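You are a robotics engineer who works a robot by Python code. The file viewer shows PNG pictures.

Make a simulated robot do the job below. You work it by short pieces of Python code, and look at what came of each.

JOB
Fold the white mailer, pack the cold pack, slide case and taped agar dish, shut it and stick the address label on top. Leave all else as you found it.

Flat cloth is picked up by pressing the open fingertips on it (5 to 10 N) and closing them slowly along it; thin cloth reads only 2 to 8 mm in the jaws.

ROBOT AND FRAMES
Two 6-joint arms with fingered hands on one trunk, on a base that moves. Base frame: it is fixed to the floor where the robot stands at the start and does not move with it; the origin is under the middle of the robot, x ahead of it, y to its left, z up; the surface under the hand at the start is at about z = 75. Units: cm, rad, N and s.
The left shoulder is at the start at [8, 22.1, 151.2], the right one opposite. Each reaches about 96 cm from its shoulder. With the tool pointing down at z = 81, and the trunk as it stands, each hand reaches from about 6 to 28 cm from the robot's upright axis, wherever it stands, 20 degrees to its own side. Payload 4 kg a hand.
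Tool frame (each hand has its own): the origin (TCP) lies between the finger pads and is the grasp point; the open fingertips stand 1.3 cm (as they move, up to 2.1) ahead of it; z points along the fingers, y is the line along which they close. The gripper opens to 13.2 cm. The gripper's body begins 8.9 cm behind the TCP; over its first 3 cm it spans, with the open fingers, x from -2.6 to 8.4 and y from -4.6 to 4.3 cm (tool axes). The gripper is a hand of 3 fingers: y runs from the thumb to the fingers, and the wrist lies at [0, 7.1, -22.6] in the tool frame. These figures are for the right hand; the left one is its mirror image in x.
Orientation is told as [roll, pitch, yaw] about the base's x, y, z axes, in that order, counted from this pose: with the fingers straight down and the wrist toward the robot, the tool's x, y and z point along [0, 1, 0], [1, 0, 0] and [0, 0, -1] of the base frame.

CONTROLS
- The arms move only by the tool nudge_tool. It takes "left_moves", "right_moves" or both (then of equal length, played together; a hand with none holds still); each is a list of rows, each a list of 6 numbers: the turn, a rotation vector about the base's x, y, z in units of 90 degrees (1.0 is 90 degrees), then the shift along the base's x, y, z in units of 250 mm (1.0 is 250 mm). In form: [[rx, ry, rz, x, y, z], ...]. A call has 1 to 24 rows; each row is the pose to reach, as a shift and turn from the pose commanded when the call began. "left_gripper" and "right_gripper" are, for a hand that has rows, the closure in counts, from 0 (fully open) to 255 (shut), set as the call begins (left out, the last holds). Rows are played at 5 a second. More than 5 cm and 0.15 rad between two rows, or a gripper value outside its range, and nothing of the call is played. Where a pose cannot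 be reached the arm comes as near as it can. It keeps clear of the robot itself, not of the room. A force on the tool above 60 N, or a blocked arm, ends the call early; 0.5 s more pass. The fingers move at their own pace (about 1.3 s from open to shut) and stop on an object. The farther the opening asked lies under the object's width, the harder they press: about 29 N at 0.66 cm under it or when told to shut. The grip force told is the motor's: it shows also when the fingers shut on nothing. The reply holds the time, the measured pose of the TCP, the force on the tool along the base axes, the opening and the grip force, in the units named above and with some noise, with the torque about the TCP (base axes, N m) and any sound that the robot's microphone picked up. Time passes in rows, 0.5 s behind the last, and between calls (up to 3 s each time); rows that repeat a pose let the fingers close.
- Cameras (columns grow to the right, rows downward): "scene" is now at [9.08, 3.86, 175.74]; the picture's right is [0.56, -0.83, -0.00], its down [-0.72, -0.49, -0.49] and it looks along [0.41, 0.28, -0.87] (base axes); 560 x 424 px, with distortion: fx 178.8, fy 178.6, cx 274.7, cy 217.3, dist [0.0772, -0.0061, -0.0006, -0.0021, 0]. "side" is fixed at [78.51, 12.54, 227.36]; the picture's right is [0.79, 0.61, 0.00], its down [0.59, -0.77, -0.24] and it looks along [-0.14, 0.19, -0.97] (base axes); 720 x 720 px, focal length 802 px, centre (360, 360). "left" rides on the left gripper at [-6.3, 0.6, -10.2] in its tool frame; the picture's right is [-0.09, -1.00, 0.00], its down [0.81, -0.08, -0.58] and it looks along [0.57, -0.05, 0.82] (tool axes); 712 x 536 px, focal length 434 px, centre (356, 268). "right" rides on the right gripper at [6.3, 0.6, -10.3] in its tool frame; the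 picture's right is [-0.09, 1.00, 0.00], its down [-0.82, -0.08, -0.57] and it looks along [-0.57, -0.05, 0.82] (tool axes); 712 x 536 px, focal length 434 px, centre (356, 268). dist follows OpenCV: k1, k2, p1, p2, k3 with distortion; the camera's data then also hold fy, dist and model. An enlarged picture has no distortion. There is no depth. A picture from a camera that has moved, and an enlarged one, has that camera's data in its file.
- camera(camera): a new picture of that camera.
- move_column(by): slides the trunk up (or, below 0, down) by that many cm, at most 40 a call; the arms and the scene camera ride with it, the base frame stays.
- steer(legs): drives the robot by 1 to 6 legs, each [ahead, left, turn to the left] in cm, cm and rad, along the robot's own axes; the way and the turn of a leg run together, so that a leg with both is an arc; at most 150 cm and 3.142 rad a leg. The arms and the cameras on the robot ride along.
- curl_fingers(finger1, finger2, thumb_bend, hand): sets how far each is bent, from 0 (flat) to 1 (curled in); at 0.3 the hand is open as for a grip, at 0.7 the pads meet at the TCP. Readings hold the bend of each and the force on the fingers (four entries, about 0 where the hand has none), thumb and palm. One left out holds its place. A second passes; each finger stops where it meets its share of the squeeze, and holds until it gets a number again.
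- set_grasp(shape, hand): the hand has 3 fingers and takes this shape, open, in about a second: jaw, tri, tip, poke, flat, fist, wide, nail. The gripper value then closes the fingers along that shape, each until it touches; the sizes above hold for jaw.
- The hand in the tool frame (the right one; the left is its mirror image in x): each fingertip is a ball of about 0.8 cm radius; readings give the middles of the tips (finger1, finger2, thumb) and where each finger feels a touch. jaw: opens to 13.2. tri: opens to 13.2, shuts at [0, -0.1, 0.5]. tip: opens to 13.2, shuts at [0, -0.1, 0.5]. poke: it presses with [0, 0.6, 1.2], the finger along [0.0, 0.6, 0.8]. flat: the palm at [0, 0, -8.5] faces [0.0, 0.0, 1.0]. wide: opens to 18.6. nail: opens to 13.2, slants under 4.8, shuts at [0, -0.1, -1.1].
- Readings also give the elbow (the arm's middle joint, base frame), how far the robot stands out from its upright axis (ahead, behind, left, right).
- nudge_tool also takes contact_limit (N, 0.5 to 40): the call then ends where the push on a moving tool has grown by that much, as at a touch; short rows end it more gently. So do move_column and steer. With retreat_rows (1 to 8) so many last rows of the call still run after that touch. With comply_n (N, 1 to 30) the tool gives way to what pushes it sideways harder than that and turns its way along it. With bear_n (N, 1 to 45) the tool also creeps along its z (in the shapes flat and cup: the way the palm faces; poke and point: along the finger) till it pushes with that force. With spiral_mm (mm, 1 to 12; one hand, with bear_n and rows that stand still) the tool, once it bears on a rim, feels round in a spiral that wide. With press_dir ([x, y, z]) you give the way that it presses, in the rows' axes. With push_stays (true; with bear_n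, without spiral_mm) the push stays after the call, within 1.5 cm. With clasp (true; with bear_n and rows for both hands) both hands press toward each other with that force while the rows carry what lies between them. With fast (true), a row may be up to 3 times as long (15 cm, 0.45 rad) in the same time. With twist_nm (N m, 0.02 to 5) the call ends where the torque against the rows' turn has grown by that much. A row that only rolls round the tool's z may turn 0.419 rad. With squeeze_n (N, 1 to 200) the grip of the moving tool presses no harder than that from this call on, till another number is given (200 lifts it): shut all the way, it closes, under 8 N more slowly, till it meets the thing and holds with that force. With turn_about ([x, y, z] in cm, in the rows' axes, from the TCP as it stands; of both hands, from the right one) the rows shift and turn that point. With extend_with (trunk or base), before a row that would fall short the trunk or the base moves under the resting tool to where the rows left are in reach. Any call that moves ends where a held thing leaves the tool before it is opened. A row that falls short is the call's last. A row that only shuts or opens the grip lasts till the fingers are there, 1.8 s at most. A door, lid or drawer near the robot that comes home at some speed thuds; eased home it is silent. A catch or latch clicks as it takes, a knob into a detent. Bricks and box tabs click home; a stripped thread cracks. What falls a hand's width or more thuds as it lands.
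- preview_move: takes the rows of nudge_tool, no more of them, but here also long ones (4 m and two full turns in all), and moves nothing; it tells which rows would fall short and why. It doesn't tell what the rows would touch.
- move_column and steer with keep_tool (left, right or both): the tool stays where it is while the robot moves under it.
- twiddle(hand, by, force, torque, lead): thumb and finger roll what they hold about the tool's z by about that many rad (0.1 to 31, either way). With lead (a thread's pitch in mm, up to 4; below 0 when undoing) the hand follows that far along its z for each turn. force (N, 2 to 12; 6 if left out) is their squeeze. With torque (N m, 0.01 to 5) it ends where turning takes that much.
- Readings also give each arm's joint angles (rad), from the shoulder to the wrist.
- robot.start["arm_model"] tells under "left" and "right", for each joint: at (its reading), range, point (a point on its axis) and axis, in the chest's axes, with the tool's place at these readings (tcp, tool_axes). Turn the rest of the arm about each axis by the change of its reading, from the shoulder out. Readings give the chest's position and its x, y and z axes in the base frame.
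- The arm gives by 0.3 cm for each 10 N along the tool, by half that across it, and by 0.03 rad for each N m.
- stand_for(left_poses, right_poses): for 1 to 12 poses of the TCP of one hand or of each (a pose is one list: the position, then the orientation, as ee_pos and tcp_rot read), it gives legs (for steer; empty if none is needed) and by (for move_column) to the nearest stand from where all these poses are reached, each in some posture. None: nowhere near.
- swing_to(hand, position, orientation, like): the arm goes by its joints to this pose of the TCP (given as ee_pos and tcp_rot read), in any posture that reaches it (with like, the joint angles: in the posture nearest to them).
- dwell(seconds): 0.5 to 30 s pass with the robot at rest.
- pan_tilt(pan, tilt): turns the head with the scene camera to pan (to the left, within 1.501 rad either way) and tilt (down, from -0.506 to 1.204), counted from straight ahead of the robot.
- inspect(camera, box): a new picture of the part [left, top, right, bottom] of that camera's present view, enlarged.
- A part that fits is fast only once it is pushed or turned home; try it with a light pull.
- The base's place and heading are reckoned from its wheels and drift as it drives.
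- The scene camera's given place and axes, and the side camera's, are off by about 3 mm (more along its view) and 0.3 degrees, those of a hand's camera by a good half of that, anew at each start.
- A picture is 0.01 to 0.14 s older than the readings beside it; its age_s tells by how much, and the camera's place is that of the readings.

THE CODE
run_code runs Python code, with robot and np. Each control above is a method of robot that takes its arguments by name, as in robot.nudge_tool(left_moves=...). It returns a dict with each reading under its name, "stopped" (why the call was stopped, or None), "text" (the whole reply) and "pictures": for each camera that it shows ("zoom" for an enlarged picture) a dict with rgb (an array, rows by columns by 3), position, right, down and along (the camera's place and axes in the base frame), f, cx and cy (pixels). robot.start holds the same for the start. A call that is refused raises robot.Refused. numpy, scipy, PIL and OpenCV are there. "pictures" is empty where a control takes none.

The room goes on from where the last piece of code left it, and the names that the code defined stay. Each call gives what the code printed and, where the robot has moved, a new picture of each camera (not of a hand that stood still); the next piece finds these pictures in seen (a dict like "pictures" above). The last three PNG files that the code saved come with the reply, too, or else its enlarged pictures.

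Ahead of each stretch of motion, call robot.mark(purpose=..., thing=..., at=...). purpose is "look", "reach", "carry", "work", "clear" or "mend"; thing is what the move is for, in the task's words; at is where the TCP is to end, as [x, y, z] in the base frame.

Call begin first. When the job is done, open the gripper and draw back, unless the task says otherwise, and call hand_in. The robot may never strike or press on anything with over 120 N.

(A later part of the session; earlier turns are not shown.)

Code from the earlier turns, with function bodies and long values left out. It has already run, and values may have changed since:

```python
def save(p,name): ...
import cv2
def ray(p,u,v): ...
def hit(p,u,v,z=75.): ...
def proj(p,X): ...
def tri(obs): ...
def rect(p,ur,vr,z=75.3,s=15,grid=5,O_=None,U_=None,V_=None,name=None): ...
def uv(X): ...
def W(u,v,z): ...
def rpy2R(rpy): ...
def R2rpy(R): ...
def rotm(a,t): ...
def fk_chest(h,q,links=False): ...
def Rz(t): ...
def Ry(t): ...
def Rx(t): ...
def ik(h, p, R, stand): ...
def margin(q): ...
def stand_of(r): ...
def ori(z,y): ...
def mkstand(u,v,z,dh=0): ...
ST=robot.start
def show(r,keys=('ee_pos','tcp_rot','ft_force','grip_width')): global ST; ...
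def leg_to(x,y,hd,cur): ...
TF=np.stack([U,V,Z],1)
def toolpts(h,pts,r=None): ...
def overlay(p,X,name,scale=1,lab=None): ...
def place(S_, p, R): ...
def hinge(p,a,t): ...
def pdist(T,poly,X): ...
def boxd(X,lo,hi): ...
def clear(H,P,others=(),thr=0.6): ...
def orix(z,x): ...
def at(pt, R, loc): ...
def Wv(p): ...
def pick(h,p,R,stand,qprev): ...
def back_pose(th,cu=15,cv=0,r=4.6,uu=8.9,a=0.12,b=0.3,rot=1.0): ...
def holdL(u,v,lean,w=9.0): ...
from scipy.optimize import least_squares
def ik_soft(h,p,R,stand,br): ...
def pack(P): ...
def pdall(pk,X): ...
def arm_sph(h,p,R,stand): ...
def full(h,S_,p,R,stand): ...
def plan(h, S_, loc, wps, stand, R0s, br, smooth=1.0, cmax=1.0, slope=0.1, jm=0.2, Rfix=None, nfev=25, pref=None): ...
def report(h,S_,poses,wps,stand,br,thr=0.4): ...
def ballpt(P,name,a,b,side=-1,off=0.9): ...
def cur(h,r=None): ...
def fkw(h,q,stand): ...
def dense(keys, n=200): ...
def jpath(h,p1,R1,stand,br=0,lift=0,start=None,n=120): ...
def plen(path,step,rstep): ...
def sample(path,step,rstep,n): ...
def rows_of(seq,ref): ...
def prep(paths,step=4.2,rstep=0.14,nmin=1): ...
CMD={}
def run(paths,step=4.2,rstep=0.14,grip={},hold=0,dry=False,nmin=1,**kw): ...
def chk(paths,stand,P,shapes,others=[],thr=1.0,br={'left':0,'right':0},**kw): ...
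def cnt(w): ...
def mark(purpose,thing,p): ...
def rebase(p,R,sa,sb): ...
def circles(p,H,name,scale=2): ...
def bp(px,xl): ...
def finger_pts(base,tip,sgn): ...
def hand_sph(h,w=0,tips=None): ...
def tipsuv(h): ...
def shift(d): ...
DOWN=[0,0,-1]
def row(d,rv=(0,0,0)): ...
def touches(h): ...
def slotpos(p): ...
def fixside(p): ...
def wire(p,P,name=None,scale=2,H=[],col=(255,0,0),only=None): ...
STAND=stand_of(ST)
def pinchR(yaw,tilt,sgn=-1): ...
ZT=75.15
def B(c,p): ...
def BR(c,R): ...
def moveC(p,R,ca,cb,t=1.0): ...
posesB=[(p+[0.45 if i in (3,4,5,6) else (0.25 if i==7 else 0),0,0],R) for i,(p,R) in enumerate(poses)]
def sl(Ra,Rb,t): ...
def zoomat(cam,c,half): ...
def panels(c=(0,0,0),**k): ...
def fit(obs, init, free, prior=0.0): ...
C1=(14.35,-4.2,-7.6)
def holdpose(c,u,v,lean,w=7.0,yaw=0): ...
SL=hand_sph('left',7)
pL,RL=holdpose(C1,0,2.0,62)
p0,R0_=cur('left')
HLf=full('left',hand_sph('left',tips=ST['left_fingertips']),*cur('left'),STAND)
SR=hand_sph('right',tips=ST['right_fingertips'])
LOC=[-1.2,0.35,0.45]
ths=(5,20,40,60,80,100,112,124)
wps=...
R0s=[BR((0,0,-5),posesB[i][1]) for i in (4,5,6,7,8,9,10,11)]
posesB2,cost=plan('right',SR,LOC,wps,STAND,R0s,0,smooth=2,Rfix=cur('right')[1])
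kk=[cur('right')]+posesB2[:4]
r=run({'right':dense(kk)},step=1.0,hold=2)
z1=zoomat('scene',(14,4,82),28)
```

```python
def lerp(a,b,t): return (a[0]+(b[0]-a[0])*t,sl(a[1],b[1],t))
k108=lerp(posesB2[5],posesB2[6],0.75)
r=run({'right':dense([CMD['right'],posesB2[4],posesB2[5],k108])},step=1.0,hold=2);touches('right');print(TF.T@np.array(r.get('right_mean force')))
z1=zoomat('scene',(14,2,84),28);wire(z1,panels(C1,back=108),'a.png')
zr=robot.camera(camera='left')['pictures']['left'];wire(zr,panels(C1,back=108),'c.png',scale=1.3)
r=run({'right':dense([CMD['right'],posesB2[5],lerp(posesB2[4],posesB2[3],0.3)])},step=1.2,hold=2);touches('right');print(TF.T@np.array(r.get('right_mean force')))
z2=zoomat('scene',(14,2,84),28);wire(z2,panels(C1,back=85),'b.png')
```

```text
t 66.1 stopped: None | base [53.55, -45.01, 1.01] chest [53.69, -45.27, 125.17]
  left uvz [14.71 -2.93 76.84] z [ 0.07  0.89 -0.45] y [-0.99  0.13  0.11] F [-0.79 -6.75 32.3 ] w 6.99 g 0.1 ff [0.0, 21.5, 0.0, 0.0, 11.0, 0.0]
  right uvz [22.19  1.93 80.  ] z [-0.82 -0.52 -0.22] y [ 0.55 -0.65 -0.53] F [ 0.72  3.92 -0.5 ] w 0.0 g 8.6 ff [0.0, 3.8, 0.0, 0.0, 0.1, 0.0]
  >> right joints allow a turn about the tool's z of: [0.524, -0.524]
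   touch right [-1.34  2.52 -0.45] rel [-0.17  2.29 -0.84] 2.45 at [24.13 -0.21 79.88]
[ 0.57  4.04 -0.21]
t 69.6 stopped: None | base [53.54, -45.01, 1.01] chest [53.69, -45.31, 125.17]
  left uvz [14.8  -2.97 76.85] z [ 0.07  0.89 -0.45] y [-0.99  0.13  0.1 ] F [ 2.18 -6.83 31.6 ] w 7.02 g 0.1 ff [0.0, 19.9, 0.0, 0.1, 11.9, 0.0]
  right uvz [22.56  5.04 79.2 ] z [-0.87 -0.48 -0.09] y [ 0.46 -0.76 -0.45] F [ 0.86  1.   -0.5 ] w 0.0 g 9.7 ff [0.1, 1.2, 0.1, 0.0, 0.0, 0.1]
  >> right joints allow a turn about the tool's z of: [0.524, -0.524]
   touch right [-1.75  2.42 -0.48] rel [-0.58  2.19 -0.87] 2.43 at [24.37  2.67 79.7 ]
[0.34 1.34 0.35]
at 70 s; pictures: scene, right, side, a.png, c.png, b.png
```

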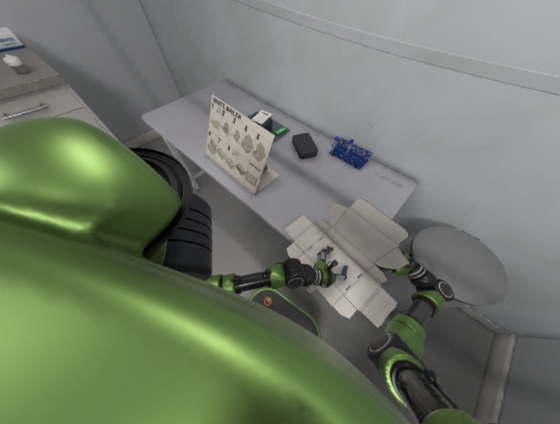

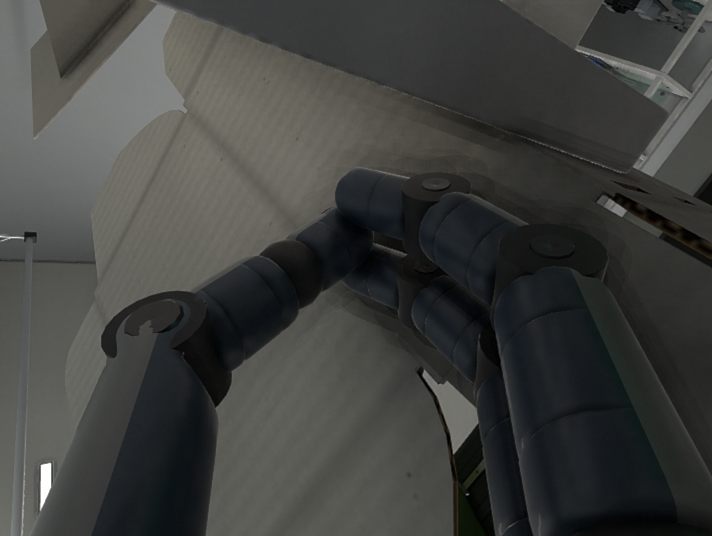

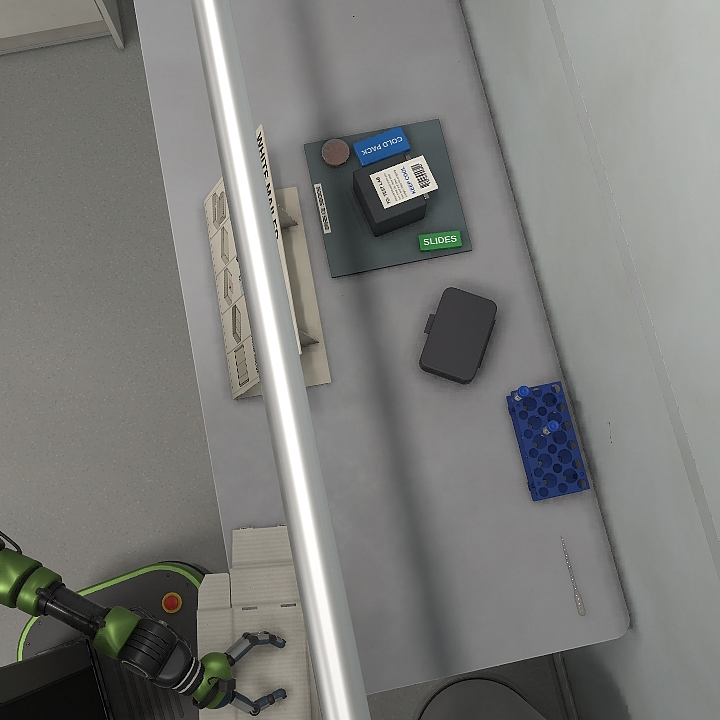

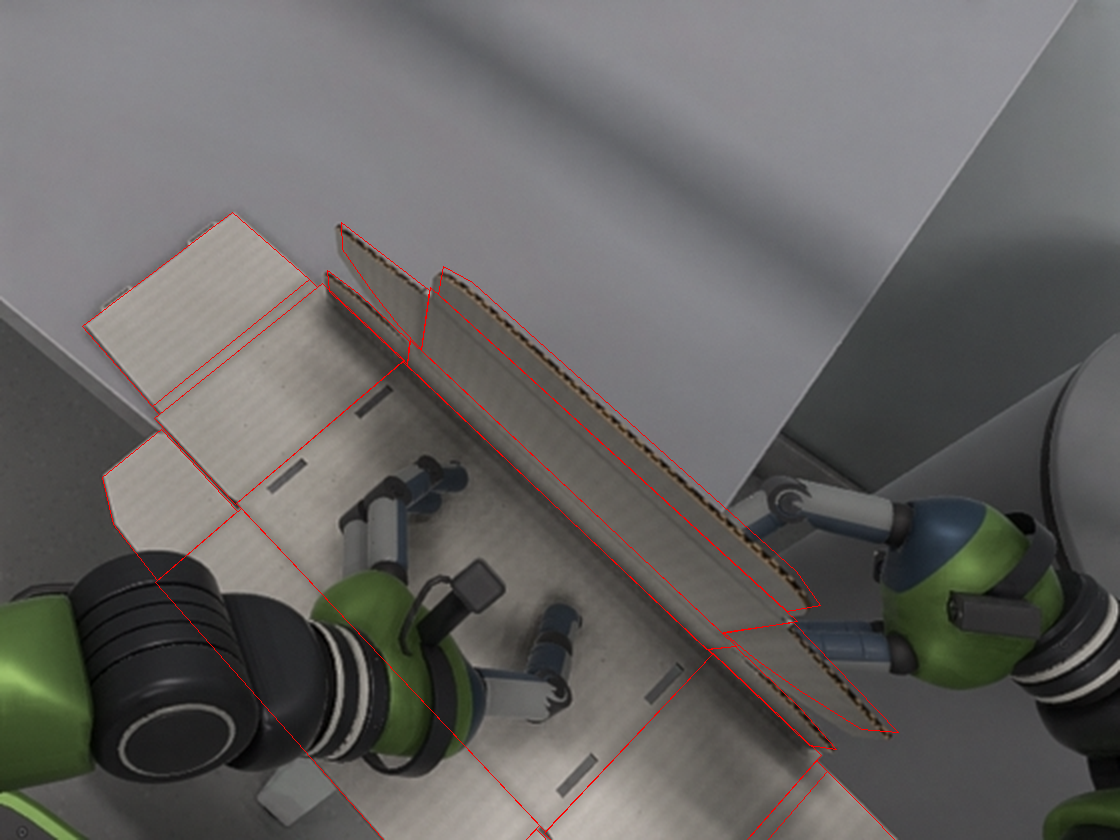

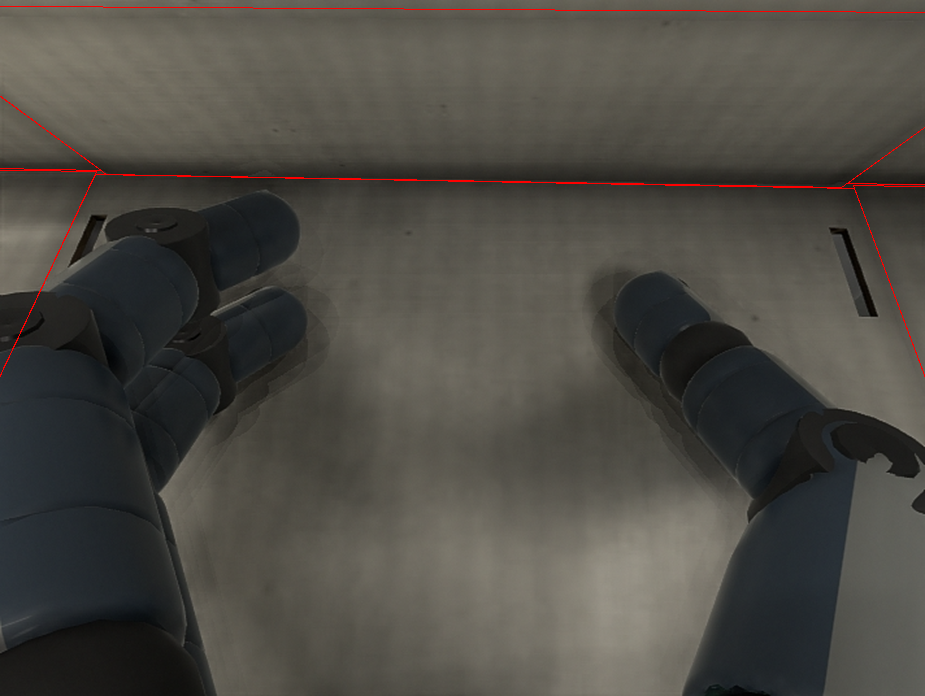

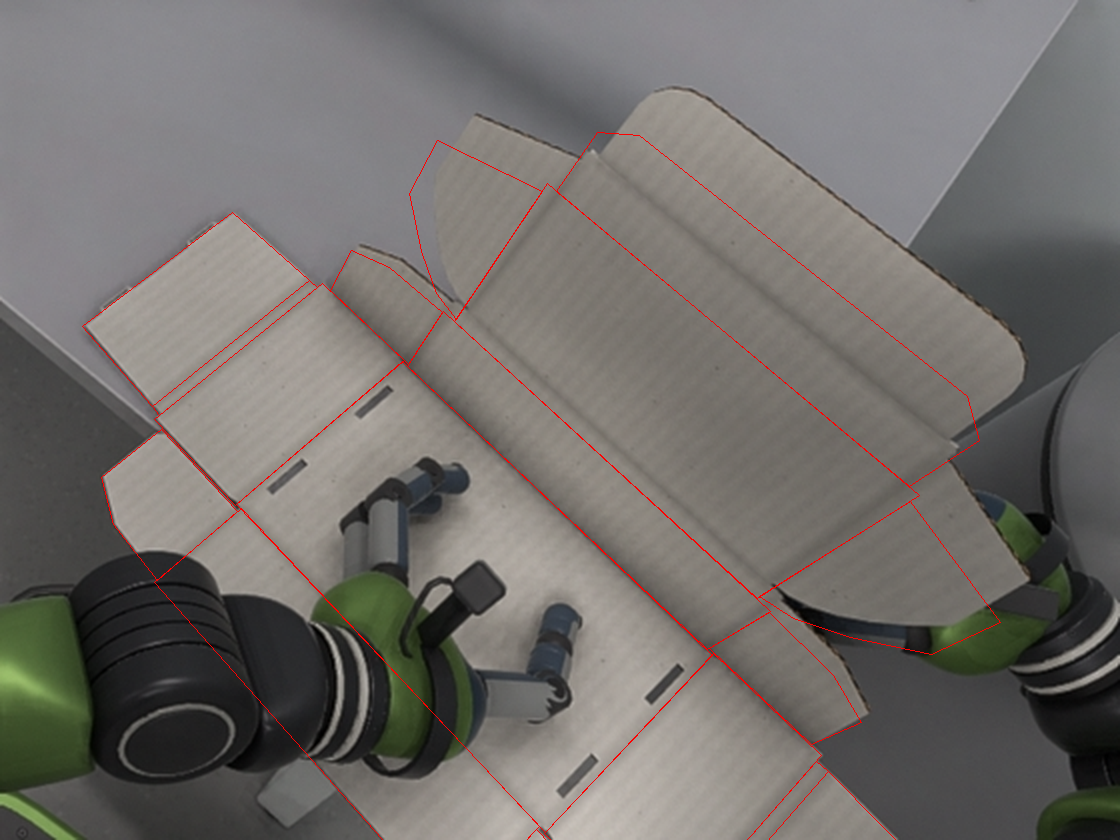

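```python
mark('work','white mailer',posesB2[2][0])
r=run({'right':dense([CMD['right'],posesB2[3],lerp(posesB2[2],posesB2[3],0.25)])},step=1.4);touches('right')
z2=zoomat('scene',(14,4,84),30);wire(z2,panels(C1,back=58),'b.png')
```

```text
t 71.1 stopped: None | base [53.54, -45.01, 1.01] chest [53.68, -45.32, 125.17]
  left uvz [14.77 -2.97 76.85] z [ 0.07  0.89 -0.45] y [-0.99  0.13  0.1 ] F [ 0.05 -4.97 31.8 ] w 7.01 g 0.1 ff [0.0, 20.5, 0.0, 0.1, 11.3, 0.0]
  right uvz [23.63  6.79 77.28] z [-0.92 -0.4  -0.01] y [ 0.37 -0.84 -0.38] F [-0.1   0.57 -0.7 ] w 0.0 g 8.6 ff [0.1, 0.1, 0.0, 0.1, 0.0, 0.0]
  >> right joints allow a turn about the tool's z of: [0.349, -0.524]
at 71 s; pictures: scene, right, side, b.png
```

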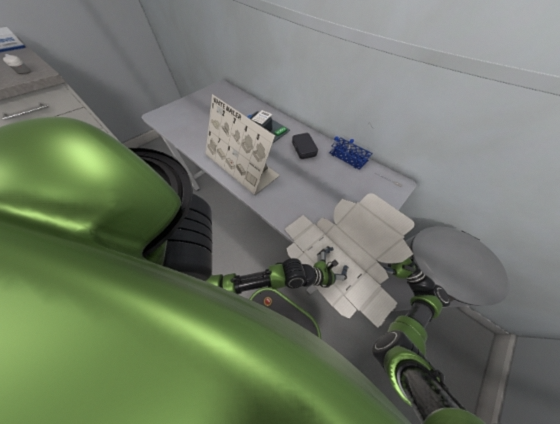

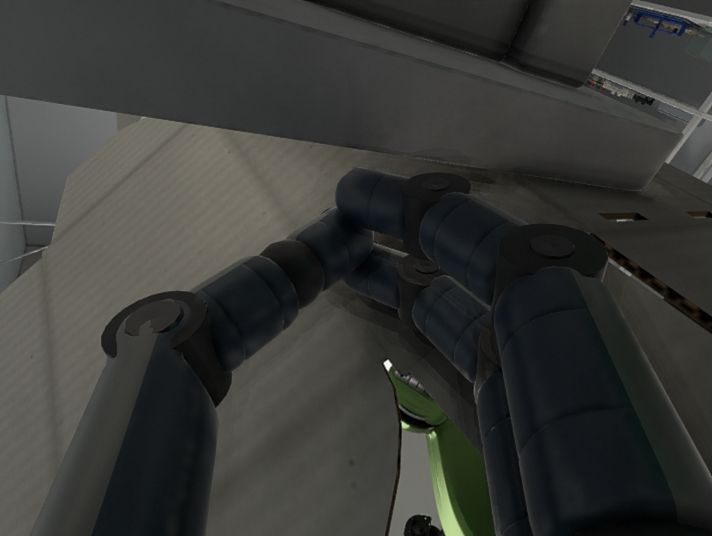

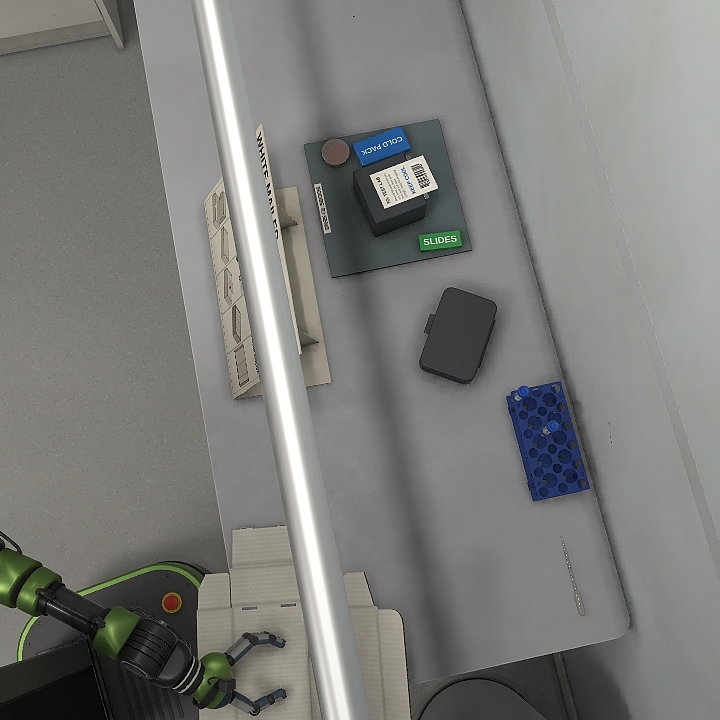

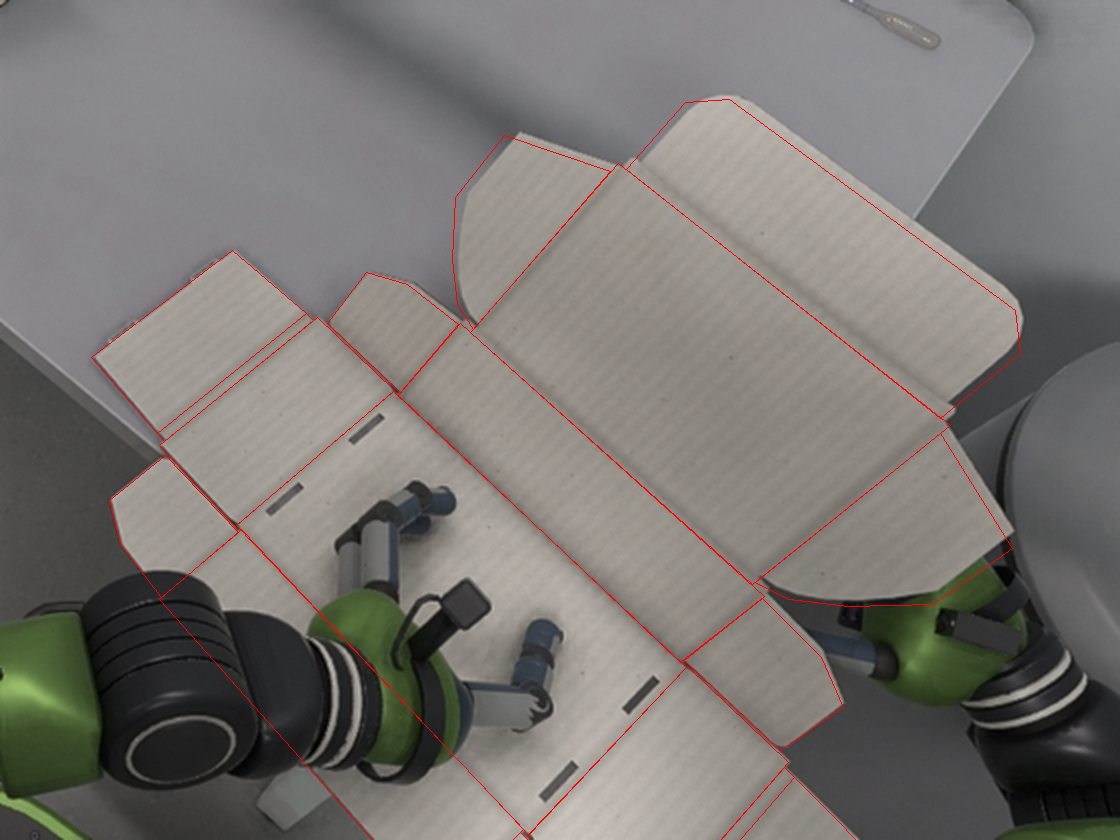

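```python
pL,RL=holdpose(C1,-2,-3.2,62);H=full('left',SL,pL,RL,STAND);print(pL,ik_soft('left',Wv(pL),RL,STAND,0))
def lidang(c,th,H,**k):
    for a in range(-90,1):
        P=panels(c,back=th,lid=a,**k);d=clear(H,{n:P[n] for n in('lid','tuck','dL','dR')},thr=0.0)
        d={k_:v for k_,v in d.items() if 'table' not in k_}
        if d: return a-1,d
    return 0,{}
ths=(48,70,95,115,130,142,153,163)
la=[lidang(C1,th,H) for th in ths];print(la)
wps=[(ballpt(panels(C1,back=th),'back',np.interp(th,[48,130],[7.6,5.5]),np.interp(th,[48,130],[12.0,11.6])),panels(C1,back=th,lid=l[0]),[H]) for th,l in zip(ths,la)]
best=None
for Rend in (ori((-0.6,-0.2,-0.75),(0.8,-0.1,-0.6)),ori((-0.7,0,-0.7),(0,-1,0)),posesB2[-1][1]):
    R0s=[sl(CMD['right'][1],Rend,t) for t in np.linspace(0,1,len(ths))]
    ps,cost=plan('right',SR,LOC,wps,STAND,R0s,0,smooth=2,slope=0.16,Rfix=CMD['right'][1]);print(cost)
    if best is None or cost<best[1]: best=(ps,cost)
posesB3=best[0];report('right',SR,posesB3,wps,STAND,0)
```

```text
[11.97 -7.84 76.87] (array([-0.81, -0.59,  0.  ,  2.16,  0.41, -0.48,  1.36]), np.float64(40.60679901485847), array([ 22.16, -30.52,  91.88]))
[(0, {}), (0, {}), (0, {}), (0, {}), (0, {}), (-7, {'cam-tuck': -0.0}), (-22, {'cam-tuck': -0.1}), (-36, {'cam-tuck': -0.0})]
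0.3630691374133346
65.85511666351489
27.433083445892514
[23.38  6.59 77.68] z [-0.9  -0.44 -0.03] y [ 0.41 -0.8  -0.44] q [ 0.36  0.29  0.94  1.81 -1.69  2.43] D67 {'f2-back': 0.1, 'f2tip-back': -0.0, 'f2-eBR': 0.4}
[22.59  5.2  79.07] z [-0.86 -0.48 -0.14] y [ 0.48 -0.7  -0.53] q [ 0.34  0.24  1.1   1.78 -1.72  2.41] D65 {'f2-back': 0.1, 'f2tip-back': -0.0}
[21.65  3.23 79.79] z [-0.83 -0.49 -0.25] y [ 0.54 -0.6  -0.6 ] q [ 0.31  0.18  1.27  1.75 -1.75  2.37] D62 {'f2-back': 0.1, 'f2tip-back': -0.0}
[20.9   1.65 79.71] z [-0.8  -0.48 -0.36] y [ 0.58 -0.5  -0.65] q [ 0.29  0.13  1.39  1.71 -1.76  2.3 ] D60 {'f2-back': 0.1, 'f2tip-back': -0.0}
[20.36  0.58 79.33] z [-0.78 -0.43 -0.45] y [ 0.61 -0.4  -0.68] q [ 0.28  0.08  1.49  1.67 -1.77  2.21] D58 {'f2-back': 0.1, 'f2tip-back': -0.0}
[20.25 -0.24 78.91] z [-0.76 -0.37 -0.53] y [ 0.64 -0.3  -0.71] q [ 0.28  0.04  1.58  1.64 -1.78  2.11] D56 {'f1tip-back': 0.4, 'f2-back': 0.1, 'f2tip-back': -0.0}
[20.16 -0.88 78.39] z [-0.74 -0.29 -0.6 ] y [ 0.66 -0.2  -0.72] q [ 0.27 -0.01  1.66  1.6  -1.79  2.01] D54 {'f1-back': 0.4, 'f1tip-back': 0.3, 'f2-back': 0.1, 'f2tip-back': -0.0}
[20.08 -1.37 77.83] z [-0.72 -0.21 -0.66] y [ 0.69 -0.1  -0.72] q [ 0.27 -0.05  1.73  1.55 -1.79  1.89] D52 {'f1-back': 0.3, 'f1tip-back': 0.2, 'f2-back': 0.1, 'f2tip-back': -0.0}
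at 71 s; pictures: none, as the robot has not moved
```

```python
def rehold(h,p,R,N,up=0.9,step=2.5,grip={},via=None):
    p0,R0_=cur(h);d=p-p0
    kk=[(p0,R0_),(p0+d*0.06+[0,0,up],sl(R0_,R,0.06))]+(via or [])+[(p-d*0.06+[0,0,up+0.2],sl(R0_,R,0.94)),(p+[0,0,0.5],R)]
    return {h:dense(kk)}
def press(h,N,n=5,stay=True):
    r=robot.nudge_tool(**{h+'_moves':[row((0,0,0))]*n},bear_n=N,press_dir=DOWN,push_stays=stay);show(r);touches(h);return r
paths=rehold('left',pL,RL,30)
seq,n=prep(paths,2.0);t=robot.preview_move(left_moves=rows_of(seq['left'],paths['left'][0]))['text'];print(t)
if 'every row' in t:
    mark('work','white mailer',pL)
    r=run(paths,step=2.0);r=press('left',32)
    mark('work','white mailer',posesB3[5][0])
    r=run({'right':dense([cur('right')]+posesB3[1:6])},step=1.3,hold=1);touches('right')
    z2=zoomat('scene',(14,-2,82),28);wire(z2,panels(C1,back=142,lid=-7),'b.png')
```

```text
every row is in reach
left fingertips at the last pose, as now bent (base frame): [[72.4, -10.9, 77.0], [71.4, -11.5, 74.9], [77.5, -17.8, 75.2]]
t 75.0 stopped: None | base [53.54, -45.01, 1.01] chest [53.85, -45.13, 125.21]
  left uvz [12.15 -7.62 76.84] z [ 0.07  0.88 -0.47] y [-0.99  0.14  0.1 ] F [ 1.73  5.05 19.4 ] w 7.09 g 0.0 ff [0.0, 11.1, 0.1, 0.0, 8.2, 0.0]
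  right uvz [23.64  7.   77.15] z [-0.92 -0.4  -0.01] y [ 0.37 -0.84 -0.38] F [-0.36 -0.04  0.2 ] w 0.0 g 9.0 ff [0.0, 0.0, 0.0, 0.1, 0.1, 0.0]
  >> left joints allow a turn about the tool's z of: [5.585, -0.349]
t 76.7 stopped: None | base [53.54, -45.01, 1.01] chest [53.88, -45.24, 125.25]
  left uvz [12.11 -7.57 76.89] z [ 0.08  0.88 -0.46] y [-0.99  0.14  0.1 ] F [ 1.71  0.15 33.2 ] w 7.09 g 0.0 ff [0.0, 18.1, 0.1, 0.0, 14.6, 0.1]
  right uvz [23.63  6.93 77.18] z [-0.92 -0.4  -0.01] y [ 0.37 -0.84 -0.38] F [0.36 0.97 0.1 ] w 0.0 g 8.7 ff [0.0, 0.0, 0.0, 0.0, 0.0, 0.0]
  >> left joints allow a turn about the tool's z of: [5.585, -0.349]
   touch left [1.6  4.73 1.46] rel [0.39 0.22 0.98] 1.08 at [ 7.31 -6.34 75.29]
   touch left [ 0.49 -4.73  1.37] rel [ 0.54 -0.3   0.88] 1.08 at [16.79 -7.23 75.34]
t 79.3 stopped: None | base [53.55, -45.0, 1.01] chest [53.88, -45.23, 125.25]
  left uvz [12.   -7.69 76.81] z [ 0.07  0.88 -0.46] y [-0.99  0.14  0.11] F [ 1.26  1.61 32.5 ] w 7.06 g 0.1 ff [0.0, 18.9, 0.1, 0.0, 13.8, 0.0]
  right uvz [20.37 -0.2  79.16] z [-0.76 -0.37 -0.53] y [ 0.64 -0.3  -0.71] F [0.54 3.36 0.1 ] w 0.0 g 9.4 ff [0.0, 0.0, 0.0, 0.0, 0.0, 0.0]
  >> right joints allow a turn about the tool's z of: [0.873, -0.349]
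at 79 s; pictures: scene, right, left, side, b.png
```

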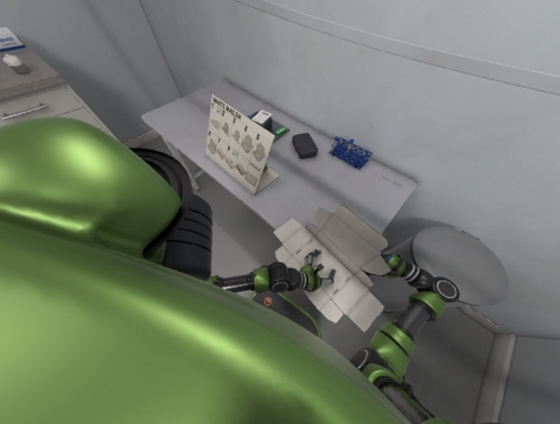

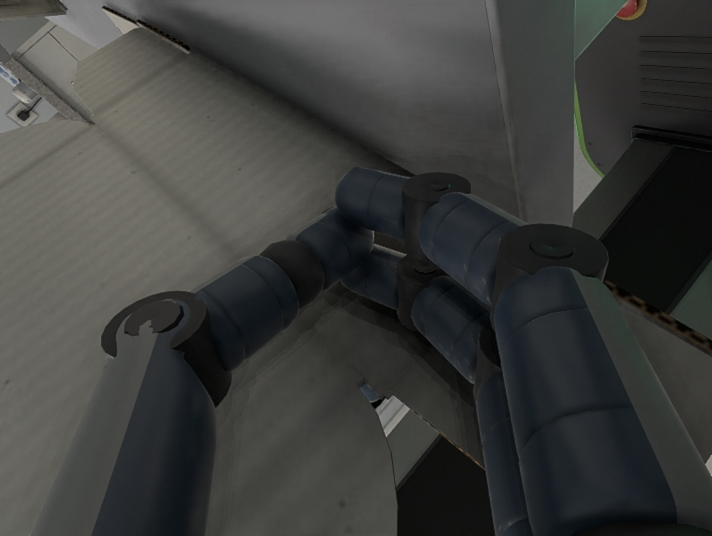

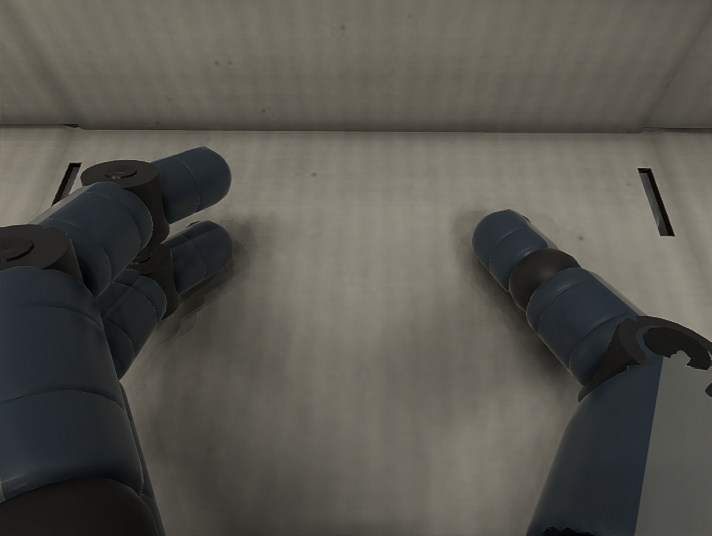

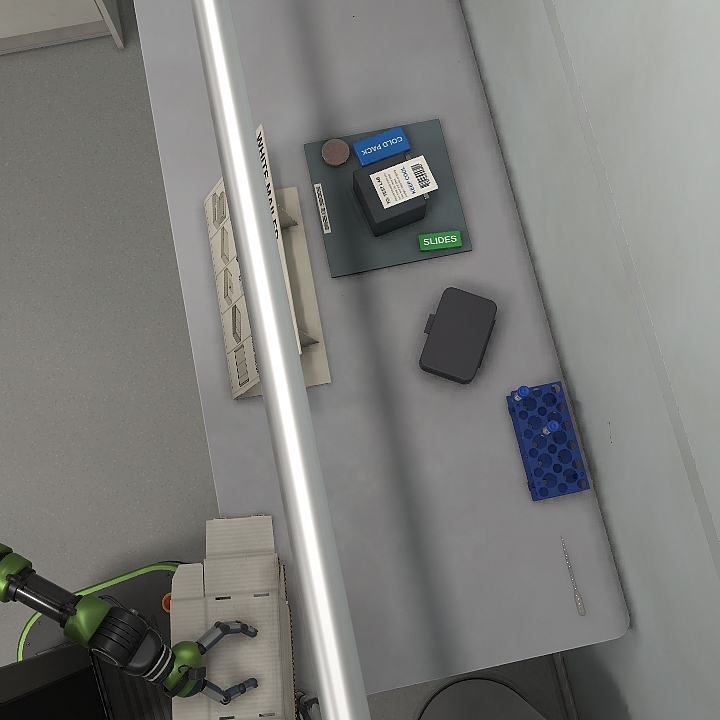

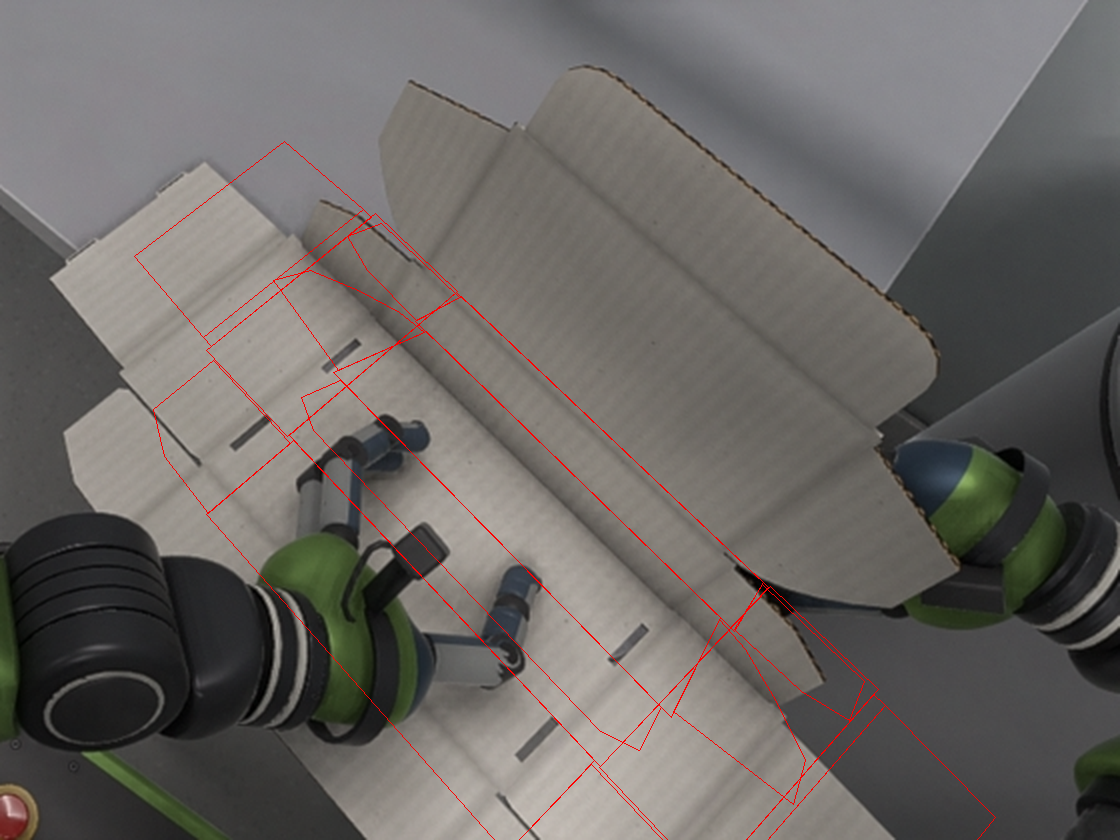

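```python
mark('mend','white mailer',(23.6,8.6,77.7))
k=posesB3[0]
r=run({'right':dense([CMD['right'],posesB3[2],(k[0]+[0.2,2.0,0],k[1])])},step=2.5)
D=np.array([2.4,5.9,0])
mark('mend','white mailer',cur('left')[0]+D)
r=robot.nudge_tool(left_moves=[row(D*t) for t in (0.08,0.28,0.52,0.76,0.93,1)],bear_n=24,press_dir=DOWN,push_stays=True);show(r);touches('left')
z1=zoomat('scene',(14,2,76),30);rect(z1,(-14,42),(-22,26),s=16,grid=2,name='b.png')
```

```text
t 81.3 stopped: None | base [53.54, -45.01, 1.01] chest [53.87, -45.21, 125.25]
  left uvz [12.03 -7.72 76.82] z [ 0.08  0.88 -0.46] y [-0.98  0.14  0.1 ] F [-0.51 -0.17 32.5 ] w 7.08 g 0.0 ff [0.1, 17.5, 0.1, 0.0, 15.3, 0.0]
  right uvz [23.68  8.59 77.69] z [-0.9  -0.44 -0.03] y [ 0.41 -0.8  -0.44] F [ 0.16  0.27 -0.1 ] w 0.0 g 9.1 ff [0.0, 0.0, 0.1, 0.0, 0.0, 0.1]
  >> right joints allow a turn about the tool's z of: [0.524, -0.349]
t 83.2 stopped: None | base [53.55, -45.01, 1.01] chest [53.83, -45.24, 125.25]
  left uvz [14.19 -2.05 76.97] z [ 0.06  0.88 -0.47] y [-0.98  0.13  0.12] F [-2.36 -6.91 25.5 ] w 6.47 g 0.0 ff [0.0, 18.9, 0.0, 0.0, 6.1, 0.0]
  right uvz [23.66  8.46 77.84] z [-0.9  -0.44 -0.03] y [ 0.41 -0.8  -0.44] F [0.24 0.34 0.5 ] w 0.0 g 9.1 ff [0.0, 0.0, 0.1, 0.0, 0.0, 0.0]
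  >> left joints allow a turn about the tool's z of: [5.411, -0.524]
   touch left [1.6  3.71 1.45] rel [ 0.42 -0.01  0.98] 1.07 at [10.37 -1.02 75.32]
   touch left [ 0.52 -4.61  1.41] rel [ 0.53 -0.36  1.01] 1.2 at [18.73 -1.65 75.31]
at 83 s; pictures: scene, right, left, side, b.png
```

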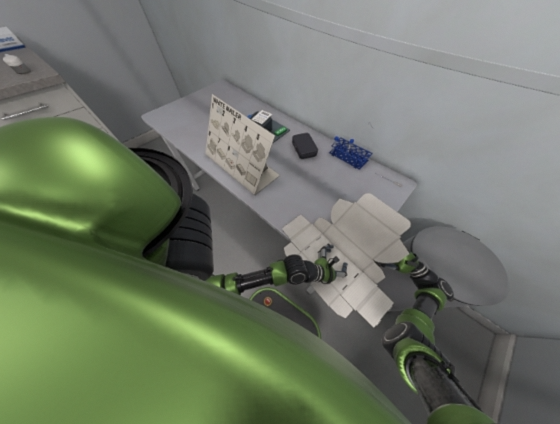

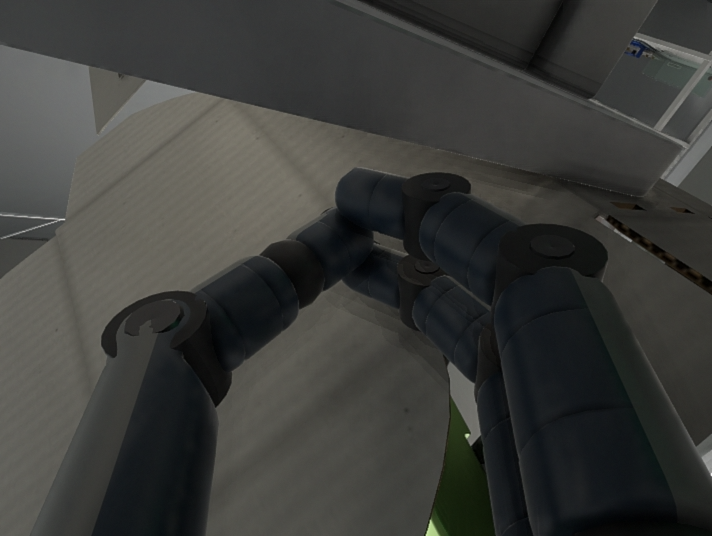

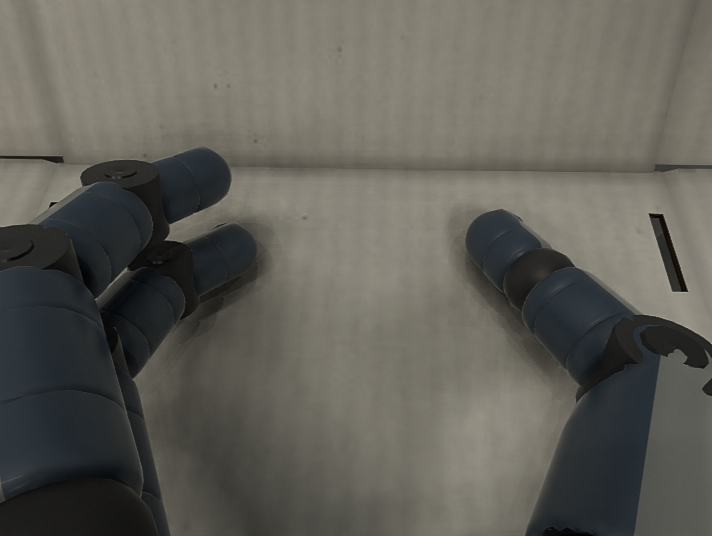

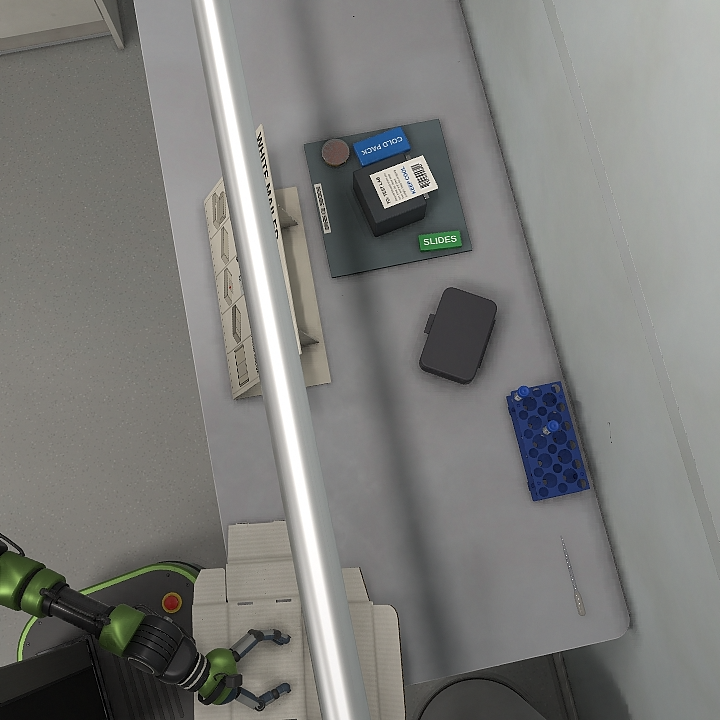

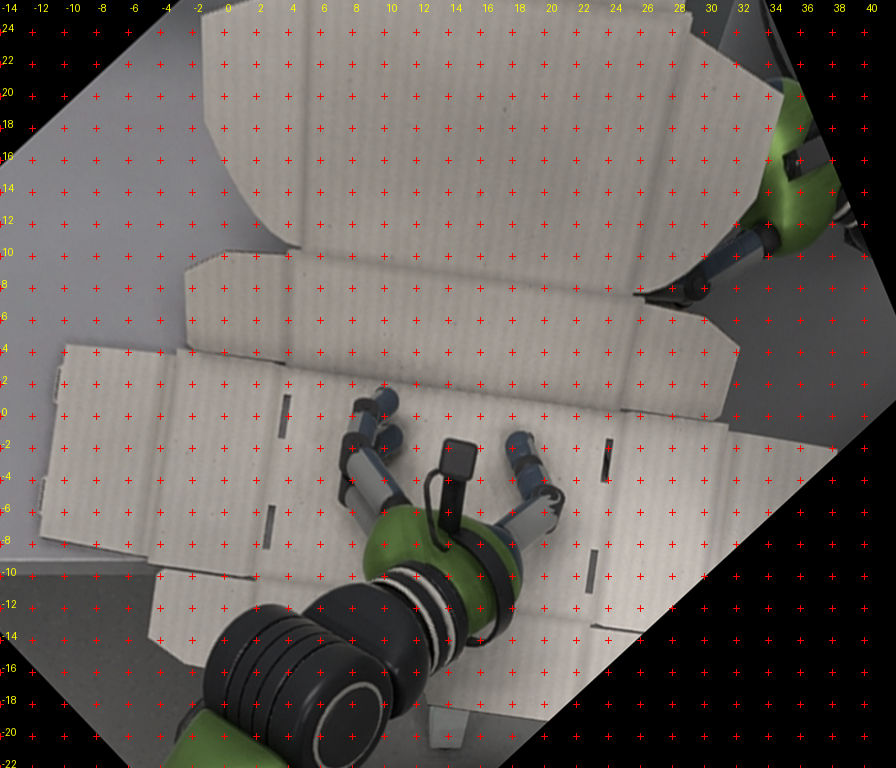

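```python
D=np.array([0.3,2.6,0])
mark('mend','white mailer',cur('left')[0]+D)
r=robot.nudge_tool(left_moves=[row(D*t) for t in (0.25,0.7,1)],bear_n=24,press_dir=DOWN,push_stays=True);show(r)
def cmdpose(h):
    p,R=cur(h);f=TF.T@np.array(ST.get(h+'_mean force',ST[h+'_ft_force']) if False else ST[h+'_ft_force'])
    return (p-0.026*f if np.linalg.norm(f)>3 else p),R
def rehold(h,p,R,up=1.0,via=None):
    pm,R0_=cur(h);p0=cmdpose(h)[0];d=p-pm
    kk=[(p0,R0_),(pm+[0,0,0.3],R0_),(pm+d*0.1+[0,0,up],sl(R0_,R,0.1))]+(via or [])+[(p-d*0.08+[0,0,up],sl(R0_,R,0.92)),(p+[0,0,0.5],R)]
    return {h:dense(kk)}
def slots(z,guess,show_=False):
    # blank pose from the dark slots in a picture
    I=np.asarray(rect(z,(guess[0]-16,guess[0]+16),(guess[1]-12,guess[1]+12),s=20,grid=0,z=75.25).convert('L')).astype(float)
    best=[];pts=[]
    for a,b in ((-10.15,3.48),(-10.15,-3.5),(10.15,3.48),(10.15,-3.5)):
        g=B(guess,(a,b,0));x=(g[0]-guess[0]+16)*20;y=(guess[1]+12-g[1])*20
        t=np.zeros((76,30),np.float32)+1;t[11:65,11:19]=0
        M=cv2.getRotationMatrix2D((14.5,37.5),guess[2],1);t=cv2.warpAffine(t,M,(30,76),borderValue=1)
        x0,y0=int(max(x-15-40,0)),int(max(y-38-50,0));sub=I[y0:y0+176,x0:x0+110].astype(np.float32)
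        m=cv2.matchTemplate(sub,t,cv2.TM_CCOEFF_NORMED);_,sc,_,l=cv2.minMaxLoc(m)
        pts.append((a,b,guess[0]-16+(x0+l[0]+14.5)/20,guess[1]+12-(y0+l[1]+37.5)/20,sc))
    pts=np.array(pts);g=pts[pts[:,4]>0.7]
    if len(g)<2: print('slots',pts);return None
    o=least_squares(lambda c:np.concatenate([B(c,(a,b,0))[:2]-[u,v] for a,b,u,v,_ in g]),guess)
    print('blank',o.x,'n',len(g),'res',np.abs(o.fun).max().round(2),pts[:,4]);return tuple(o.x)
C1=slots(zoomat('scene',(14,-2,76),22),(13.6,-3,-7.8))
```

```text
t 84.7 stopped: None | base [53.54, -45.01, 1.01] chest [53.87, -45.22, 125.25]
  left uvz [14.5   0.64 76.77] z [ 0.06  0.88 -0.48] y [-0.98  0.13  0.11] F [-4.4 -4.7 22.6] w 5.38 g 9.0 ff [0.1, 23.0, 0.1, 0.0, 0.1, 0.1]
  right uvz [23.66  8.48 77.81] z [-0.9  -0.44 -0.03] y [ 0.41 -0.8  -0.44] F [-0.12  0.29  1.3 ] w 0.0 g 8.4 ff [0.1, 0.0, 0.0, 0.0, 0.0, 0.0]
  >> left joints allow a turn about the tool's z of: [6.283, -3.665]
blank [13.5  -3.79 -6.49] n 4 res 0.05 [0.91 0.92 0.94 0.93]
at 85 s; pictures: scene, left, side, 137_zoom.png
```

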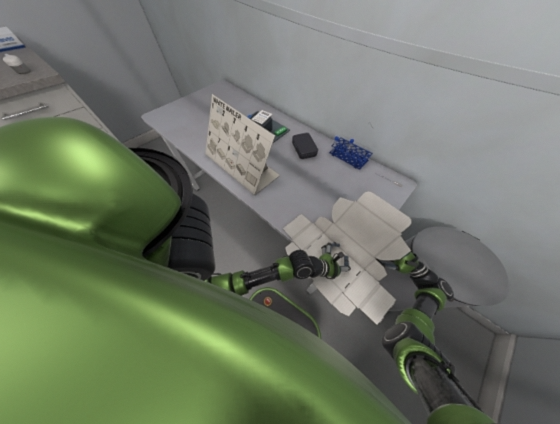

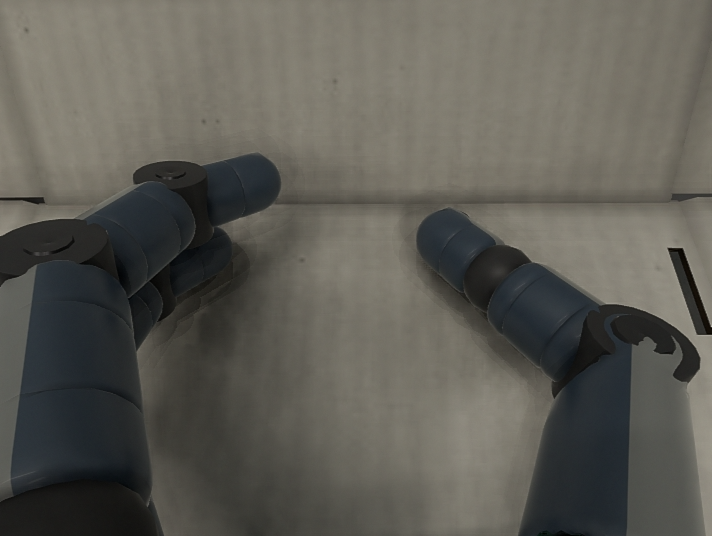

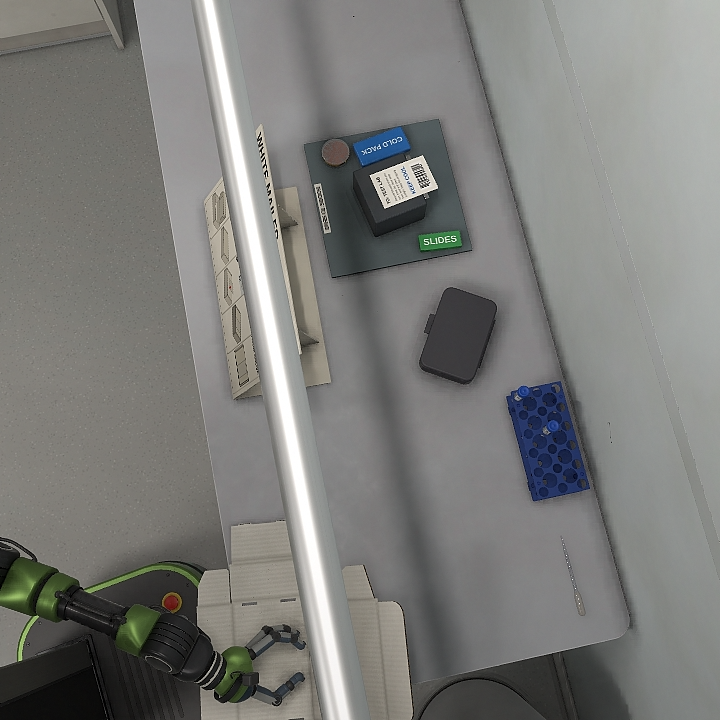

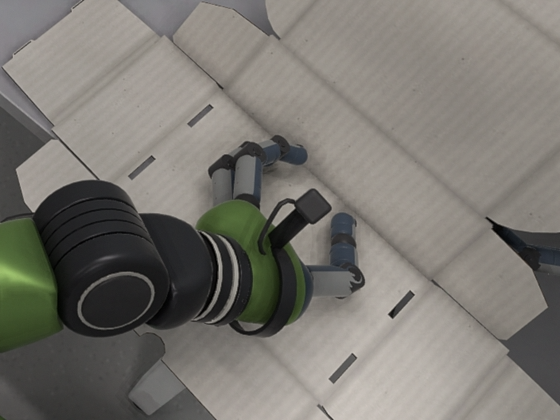

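```python
pL,RL=holdpose(C1,-2,-3.2,62)
paths=rehold('left',pL,RL,up=1.3)
mark('work','white mailer',pL)
r=run(paths,step=1.8,grip={'left':cnt(7)});r=press('left',30)
C1=slots(zoomat('scene',(14,-2,76),22),C1)
H=full('left',hand_sph('left',tips=ST['left_fingertips']),*cur('left'),STAND)
la=[lidang(C1,th,H) for th in ths];print(la)
wps=[(ballpt(panels(C1,back=th),'back',np.interp(th,[48,130],[7.6,5.5]),np.interp(th,[48,130],[12.0,11.6])),panels(C1,back=th,lid=l[0]),[H]) for th,l in zip(ths,la)]
posesB3,cost=plan('right',SR,LOC,wps,STAND,[k[1] for k in posesB3],0,smooth=2,slope=0.16,Rfix=CMD['right'][1]);print(cost);report('right',SR,posesB3,wps,STAND,0)
```

```text
t 86.9 stopped: None | base [53.54, -45.01, 1.01] chest [53.92, -45.11, 125.3]
  left uvz [11.28 -7.52 77.03] z [ 0.06  0.87 -0.49] y [-0.99  0.12  0.09] F [0.16 0.27 0.4 ] w 6.96 g 0.1 ff [0.0, 0.1, 0.0, 0.0, 0.0, 0.1]
  right uvz [23.65  8.73 77.69] z [-0.9  -0.44 -0.03] y [ 0.41 -0.8  -0.44] F [-0.39  0.45 -0.2 ] w 0.0 g 9.1 ff [0.0, 0.0, 0.1, 0.0, 0.1, 0.1]
  >> left joints allow a turn about the tool's z of: [5.585, -0.349]
t 88.6 stopped: None | base [53.54, -45.01, 1.01] chest [53.89, -45.34, 125.13]
  left uvz [11.31 -7.53 76.84] z [ 0.06  0.89 -0.46] y [-0.99  0.12  0.1 ] F [ 1.43 -6.42 31.7 ] w 7.01 g 0.1 ff [0.1, 21.4, 0.0, 0.0, 10.7, 0.0]
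  right uvz [23.64  8.53 77.71] z [-0.9  -0.44 -0.03] y [ 0.41 -0.8  -0.44] F [-1.1   0.51 -0.2 ] w 0.0 g 8.9 ff [0.0, 0.0, 0.0, 0.0, 0.1, 0.0]
  >> left joints allow a turn about the tool's z of: [5.585, -0.349]
   touch left [1.62 4.47 1.39] rel [0.47 0.01 0.95] 1.06 at [ 6.74 -6.51 75.24]
   touch left [ 0.55 -4.88  1.35] rel [ 0.5  -0.49  1.01] 1.23 at [16.13 -7.15 75.22]
blank [13.55 -3.78 -6.49] n 4 res 0.05 [0.92 0.93 0.93 0.93]
[(0, {}), (0, {}), (0, {}), (0, {}), (0, {}), (-6, {'cam-tuck': -0.1}), (-21, {'cam-tuck': -0.2}), (-35, {'cam-tuck': -0.2})]
0.32256137535347673
[22.41  7.26 77.78] z [-0.89 -0.45 -0.1 ] y [ 0.43 -0.75 -0.5 ] q [ 0.33  0.3   0.96  1.8  -1.68  2.36] D67 {'f2-back': 0.1, 'f2tip-back': -0.0, 'f2-eBR': 0.4}
[21.63  5.84 79.16] z [-0.86 -0.48 -0.2 ] y [ 0.5  -0.65 -0.58] q [ 0.31  0.25  1.12  1.77 -1.72  2.35] D65 {'f2-back': 0.1, 'f2tip-back': -0.0}
[20.73  3.83 79.87] z [-0.82 -0.48 -0.3 ] y [ 0.55 -0.55 -0.63] q [ 0.29  0.19  1.28  1.74 -1.74  2.32] D62 {'f2-back': 0.1, 'f2tip-back': -0.0}
[20.01  2.21 79.78] z [-0.8  -0.46 -0.39] y [ 0.59 -0.46 -0.67] q [ 0.27  0.14  1.4   1.7  -1.75  2.26] D60 {'f2-back': 0.1, 'f2tip-back': -0.0}
[19.49  1.13 79.39] z [-0.78 -0.42 -0.47] y [ 0.62 -0.36 -0.7 ] q [ 0.25  0.09  1.5   1.66 -1.76  2.18] D58 {'f2-back': 0.1, 'f2tip-back': -0.0}
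[19.39  0.3  78.94] z [-0.76 -0.36 -0.54] y [ 0.64 -0.27 -0.72] q [ 0.25  0.05  1.58  1.63 -1.77  2.09] D56 {'f2-back': 0.1, 'f2tip-back': -0.0}
[19.31 -0.35 78.41] z [-0.74 -0.29 -0.61] y [ 0.67 -0.18 -0.72] q [ 0.25  0.01  1.65  1.59 -1.77  1.99] D54 {'f1tip-back': 0.3, 'f2-back': 0.1, 'f2tip-back': -0.0}
[19.24 -0.84 77.84] z [-0.72 -0.22 -0.66] y [ 0.69 -0.09 -0.72] q [ 0.24 -0.04  1.72  1.55 -1.77  1.89] D53 {'f1-back': 0.3, 'f1tip-back': 0.2, 'f2-back': 0.1, 'f2tip-back': -0.0}
at 89 s; pictures: scene, left, side, 142_zoom.png
```

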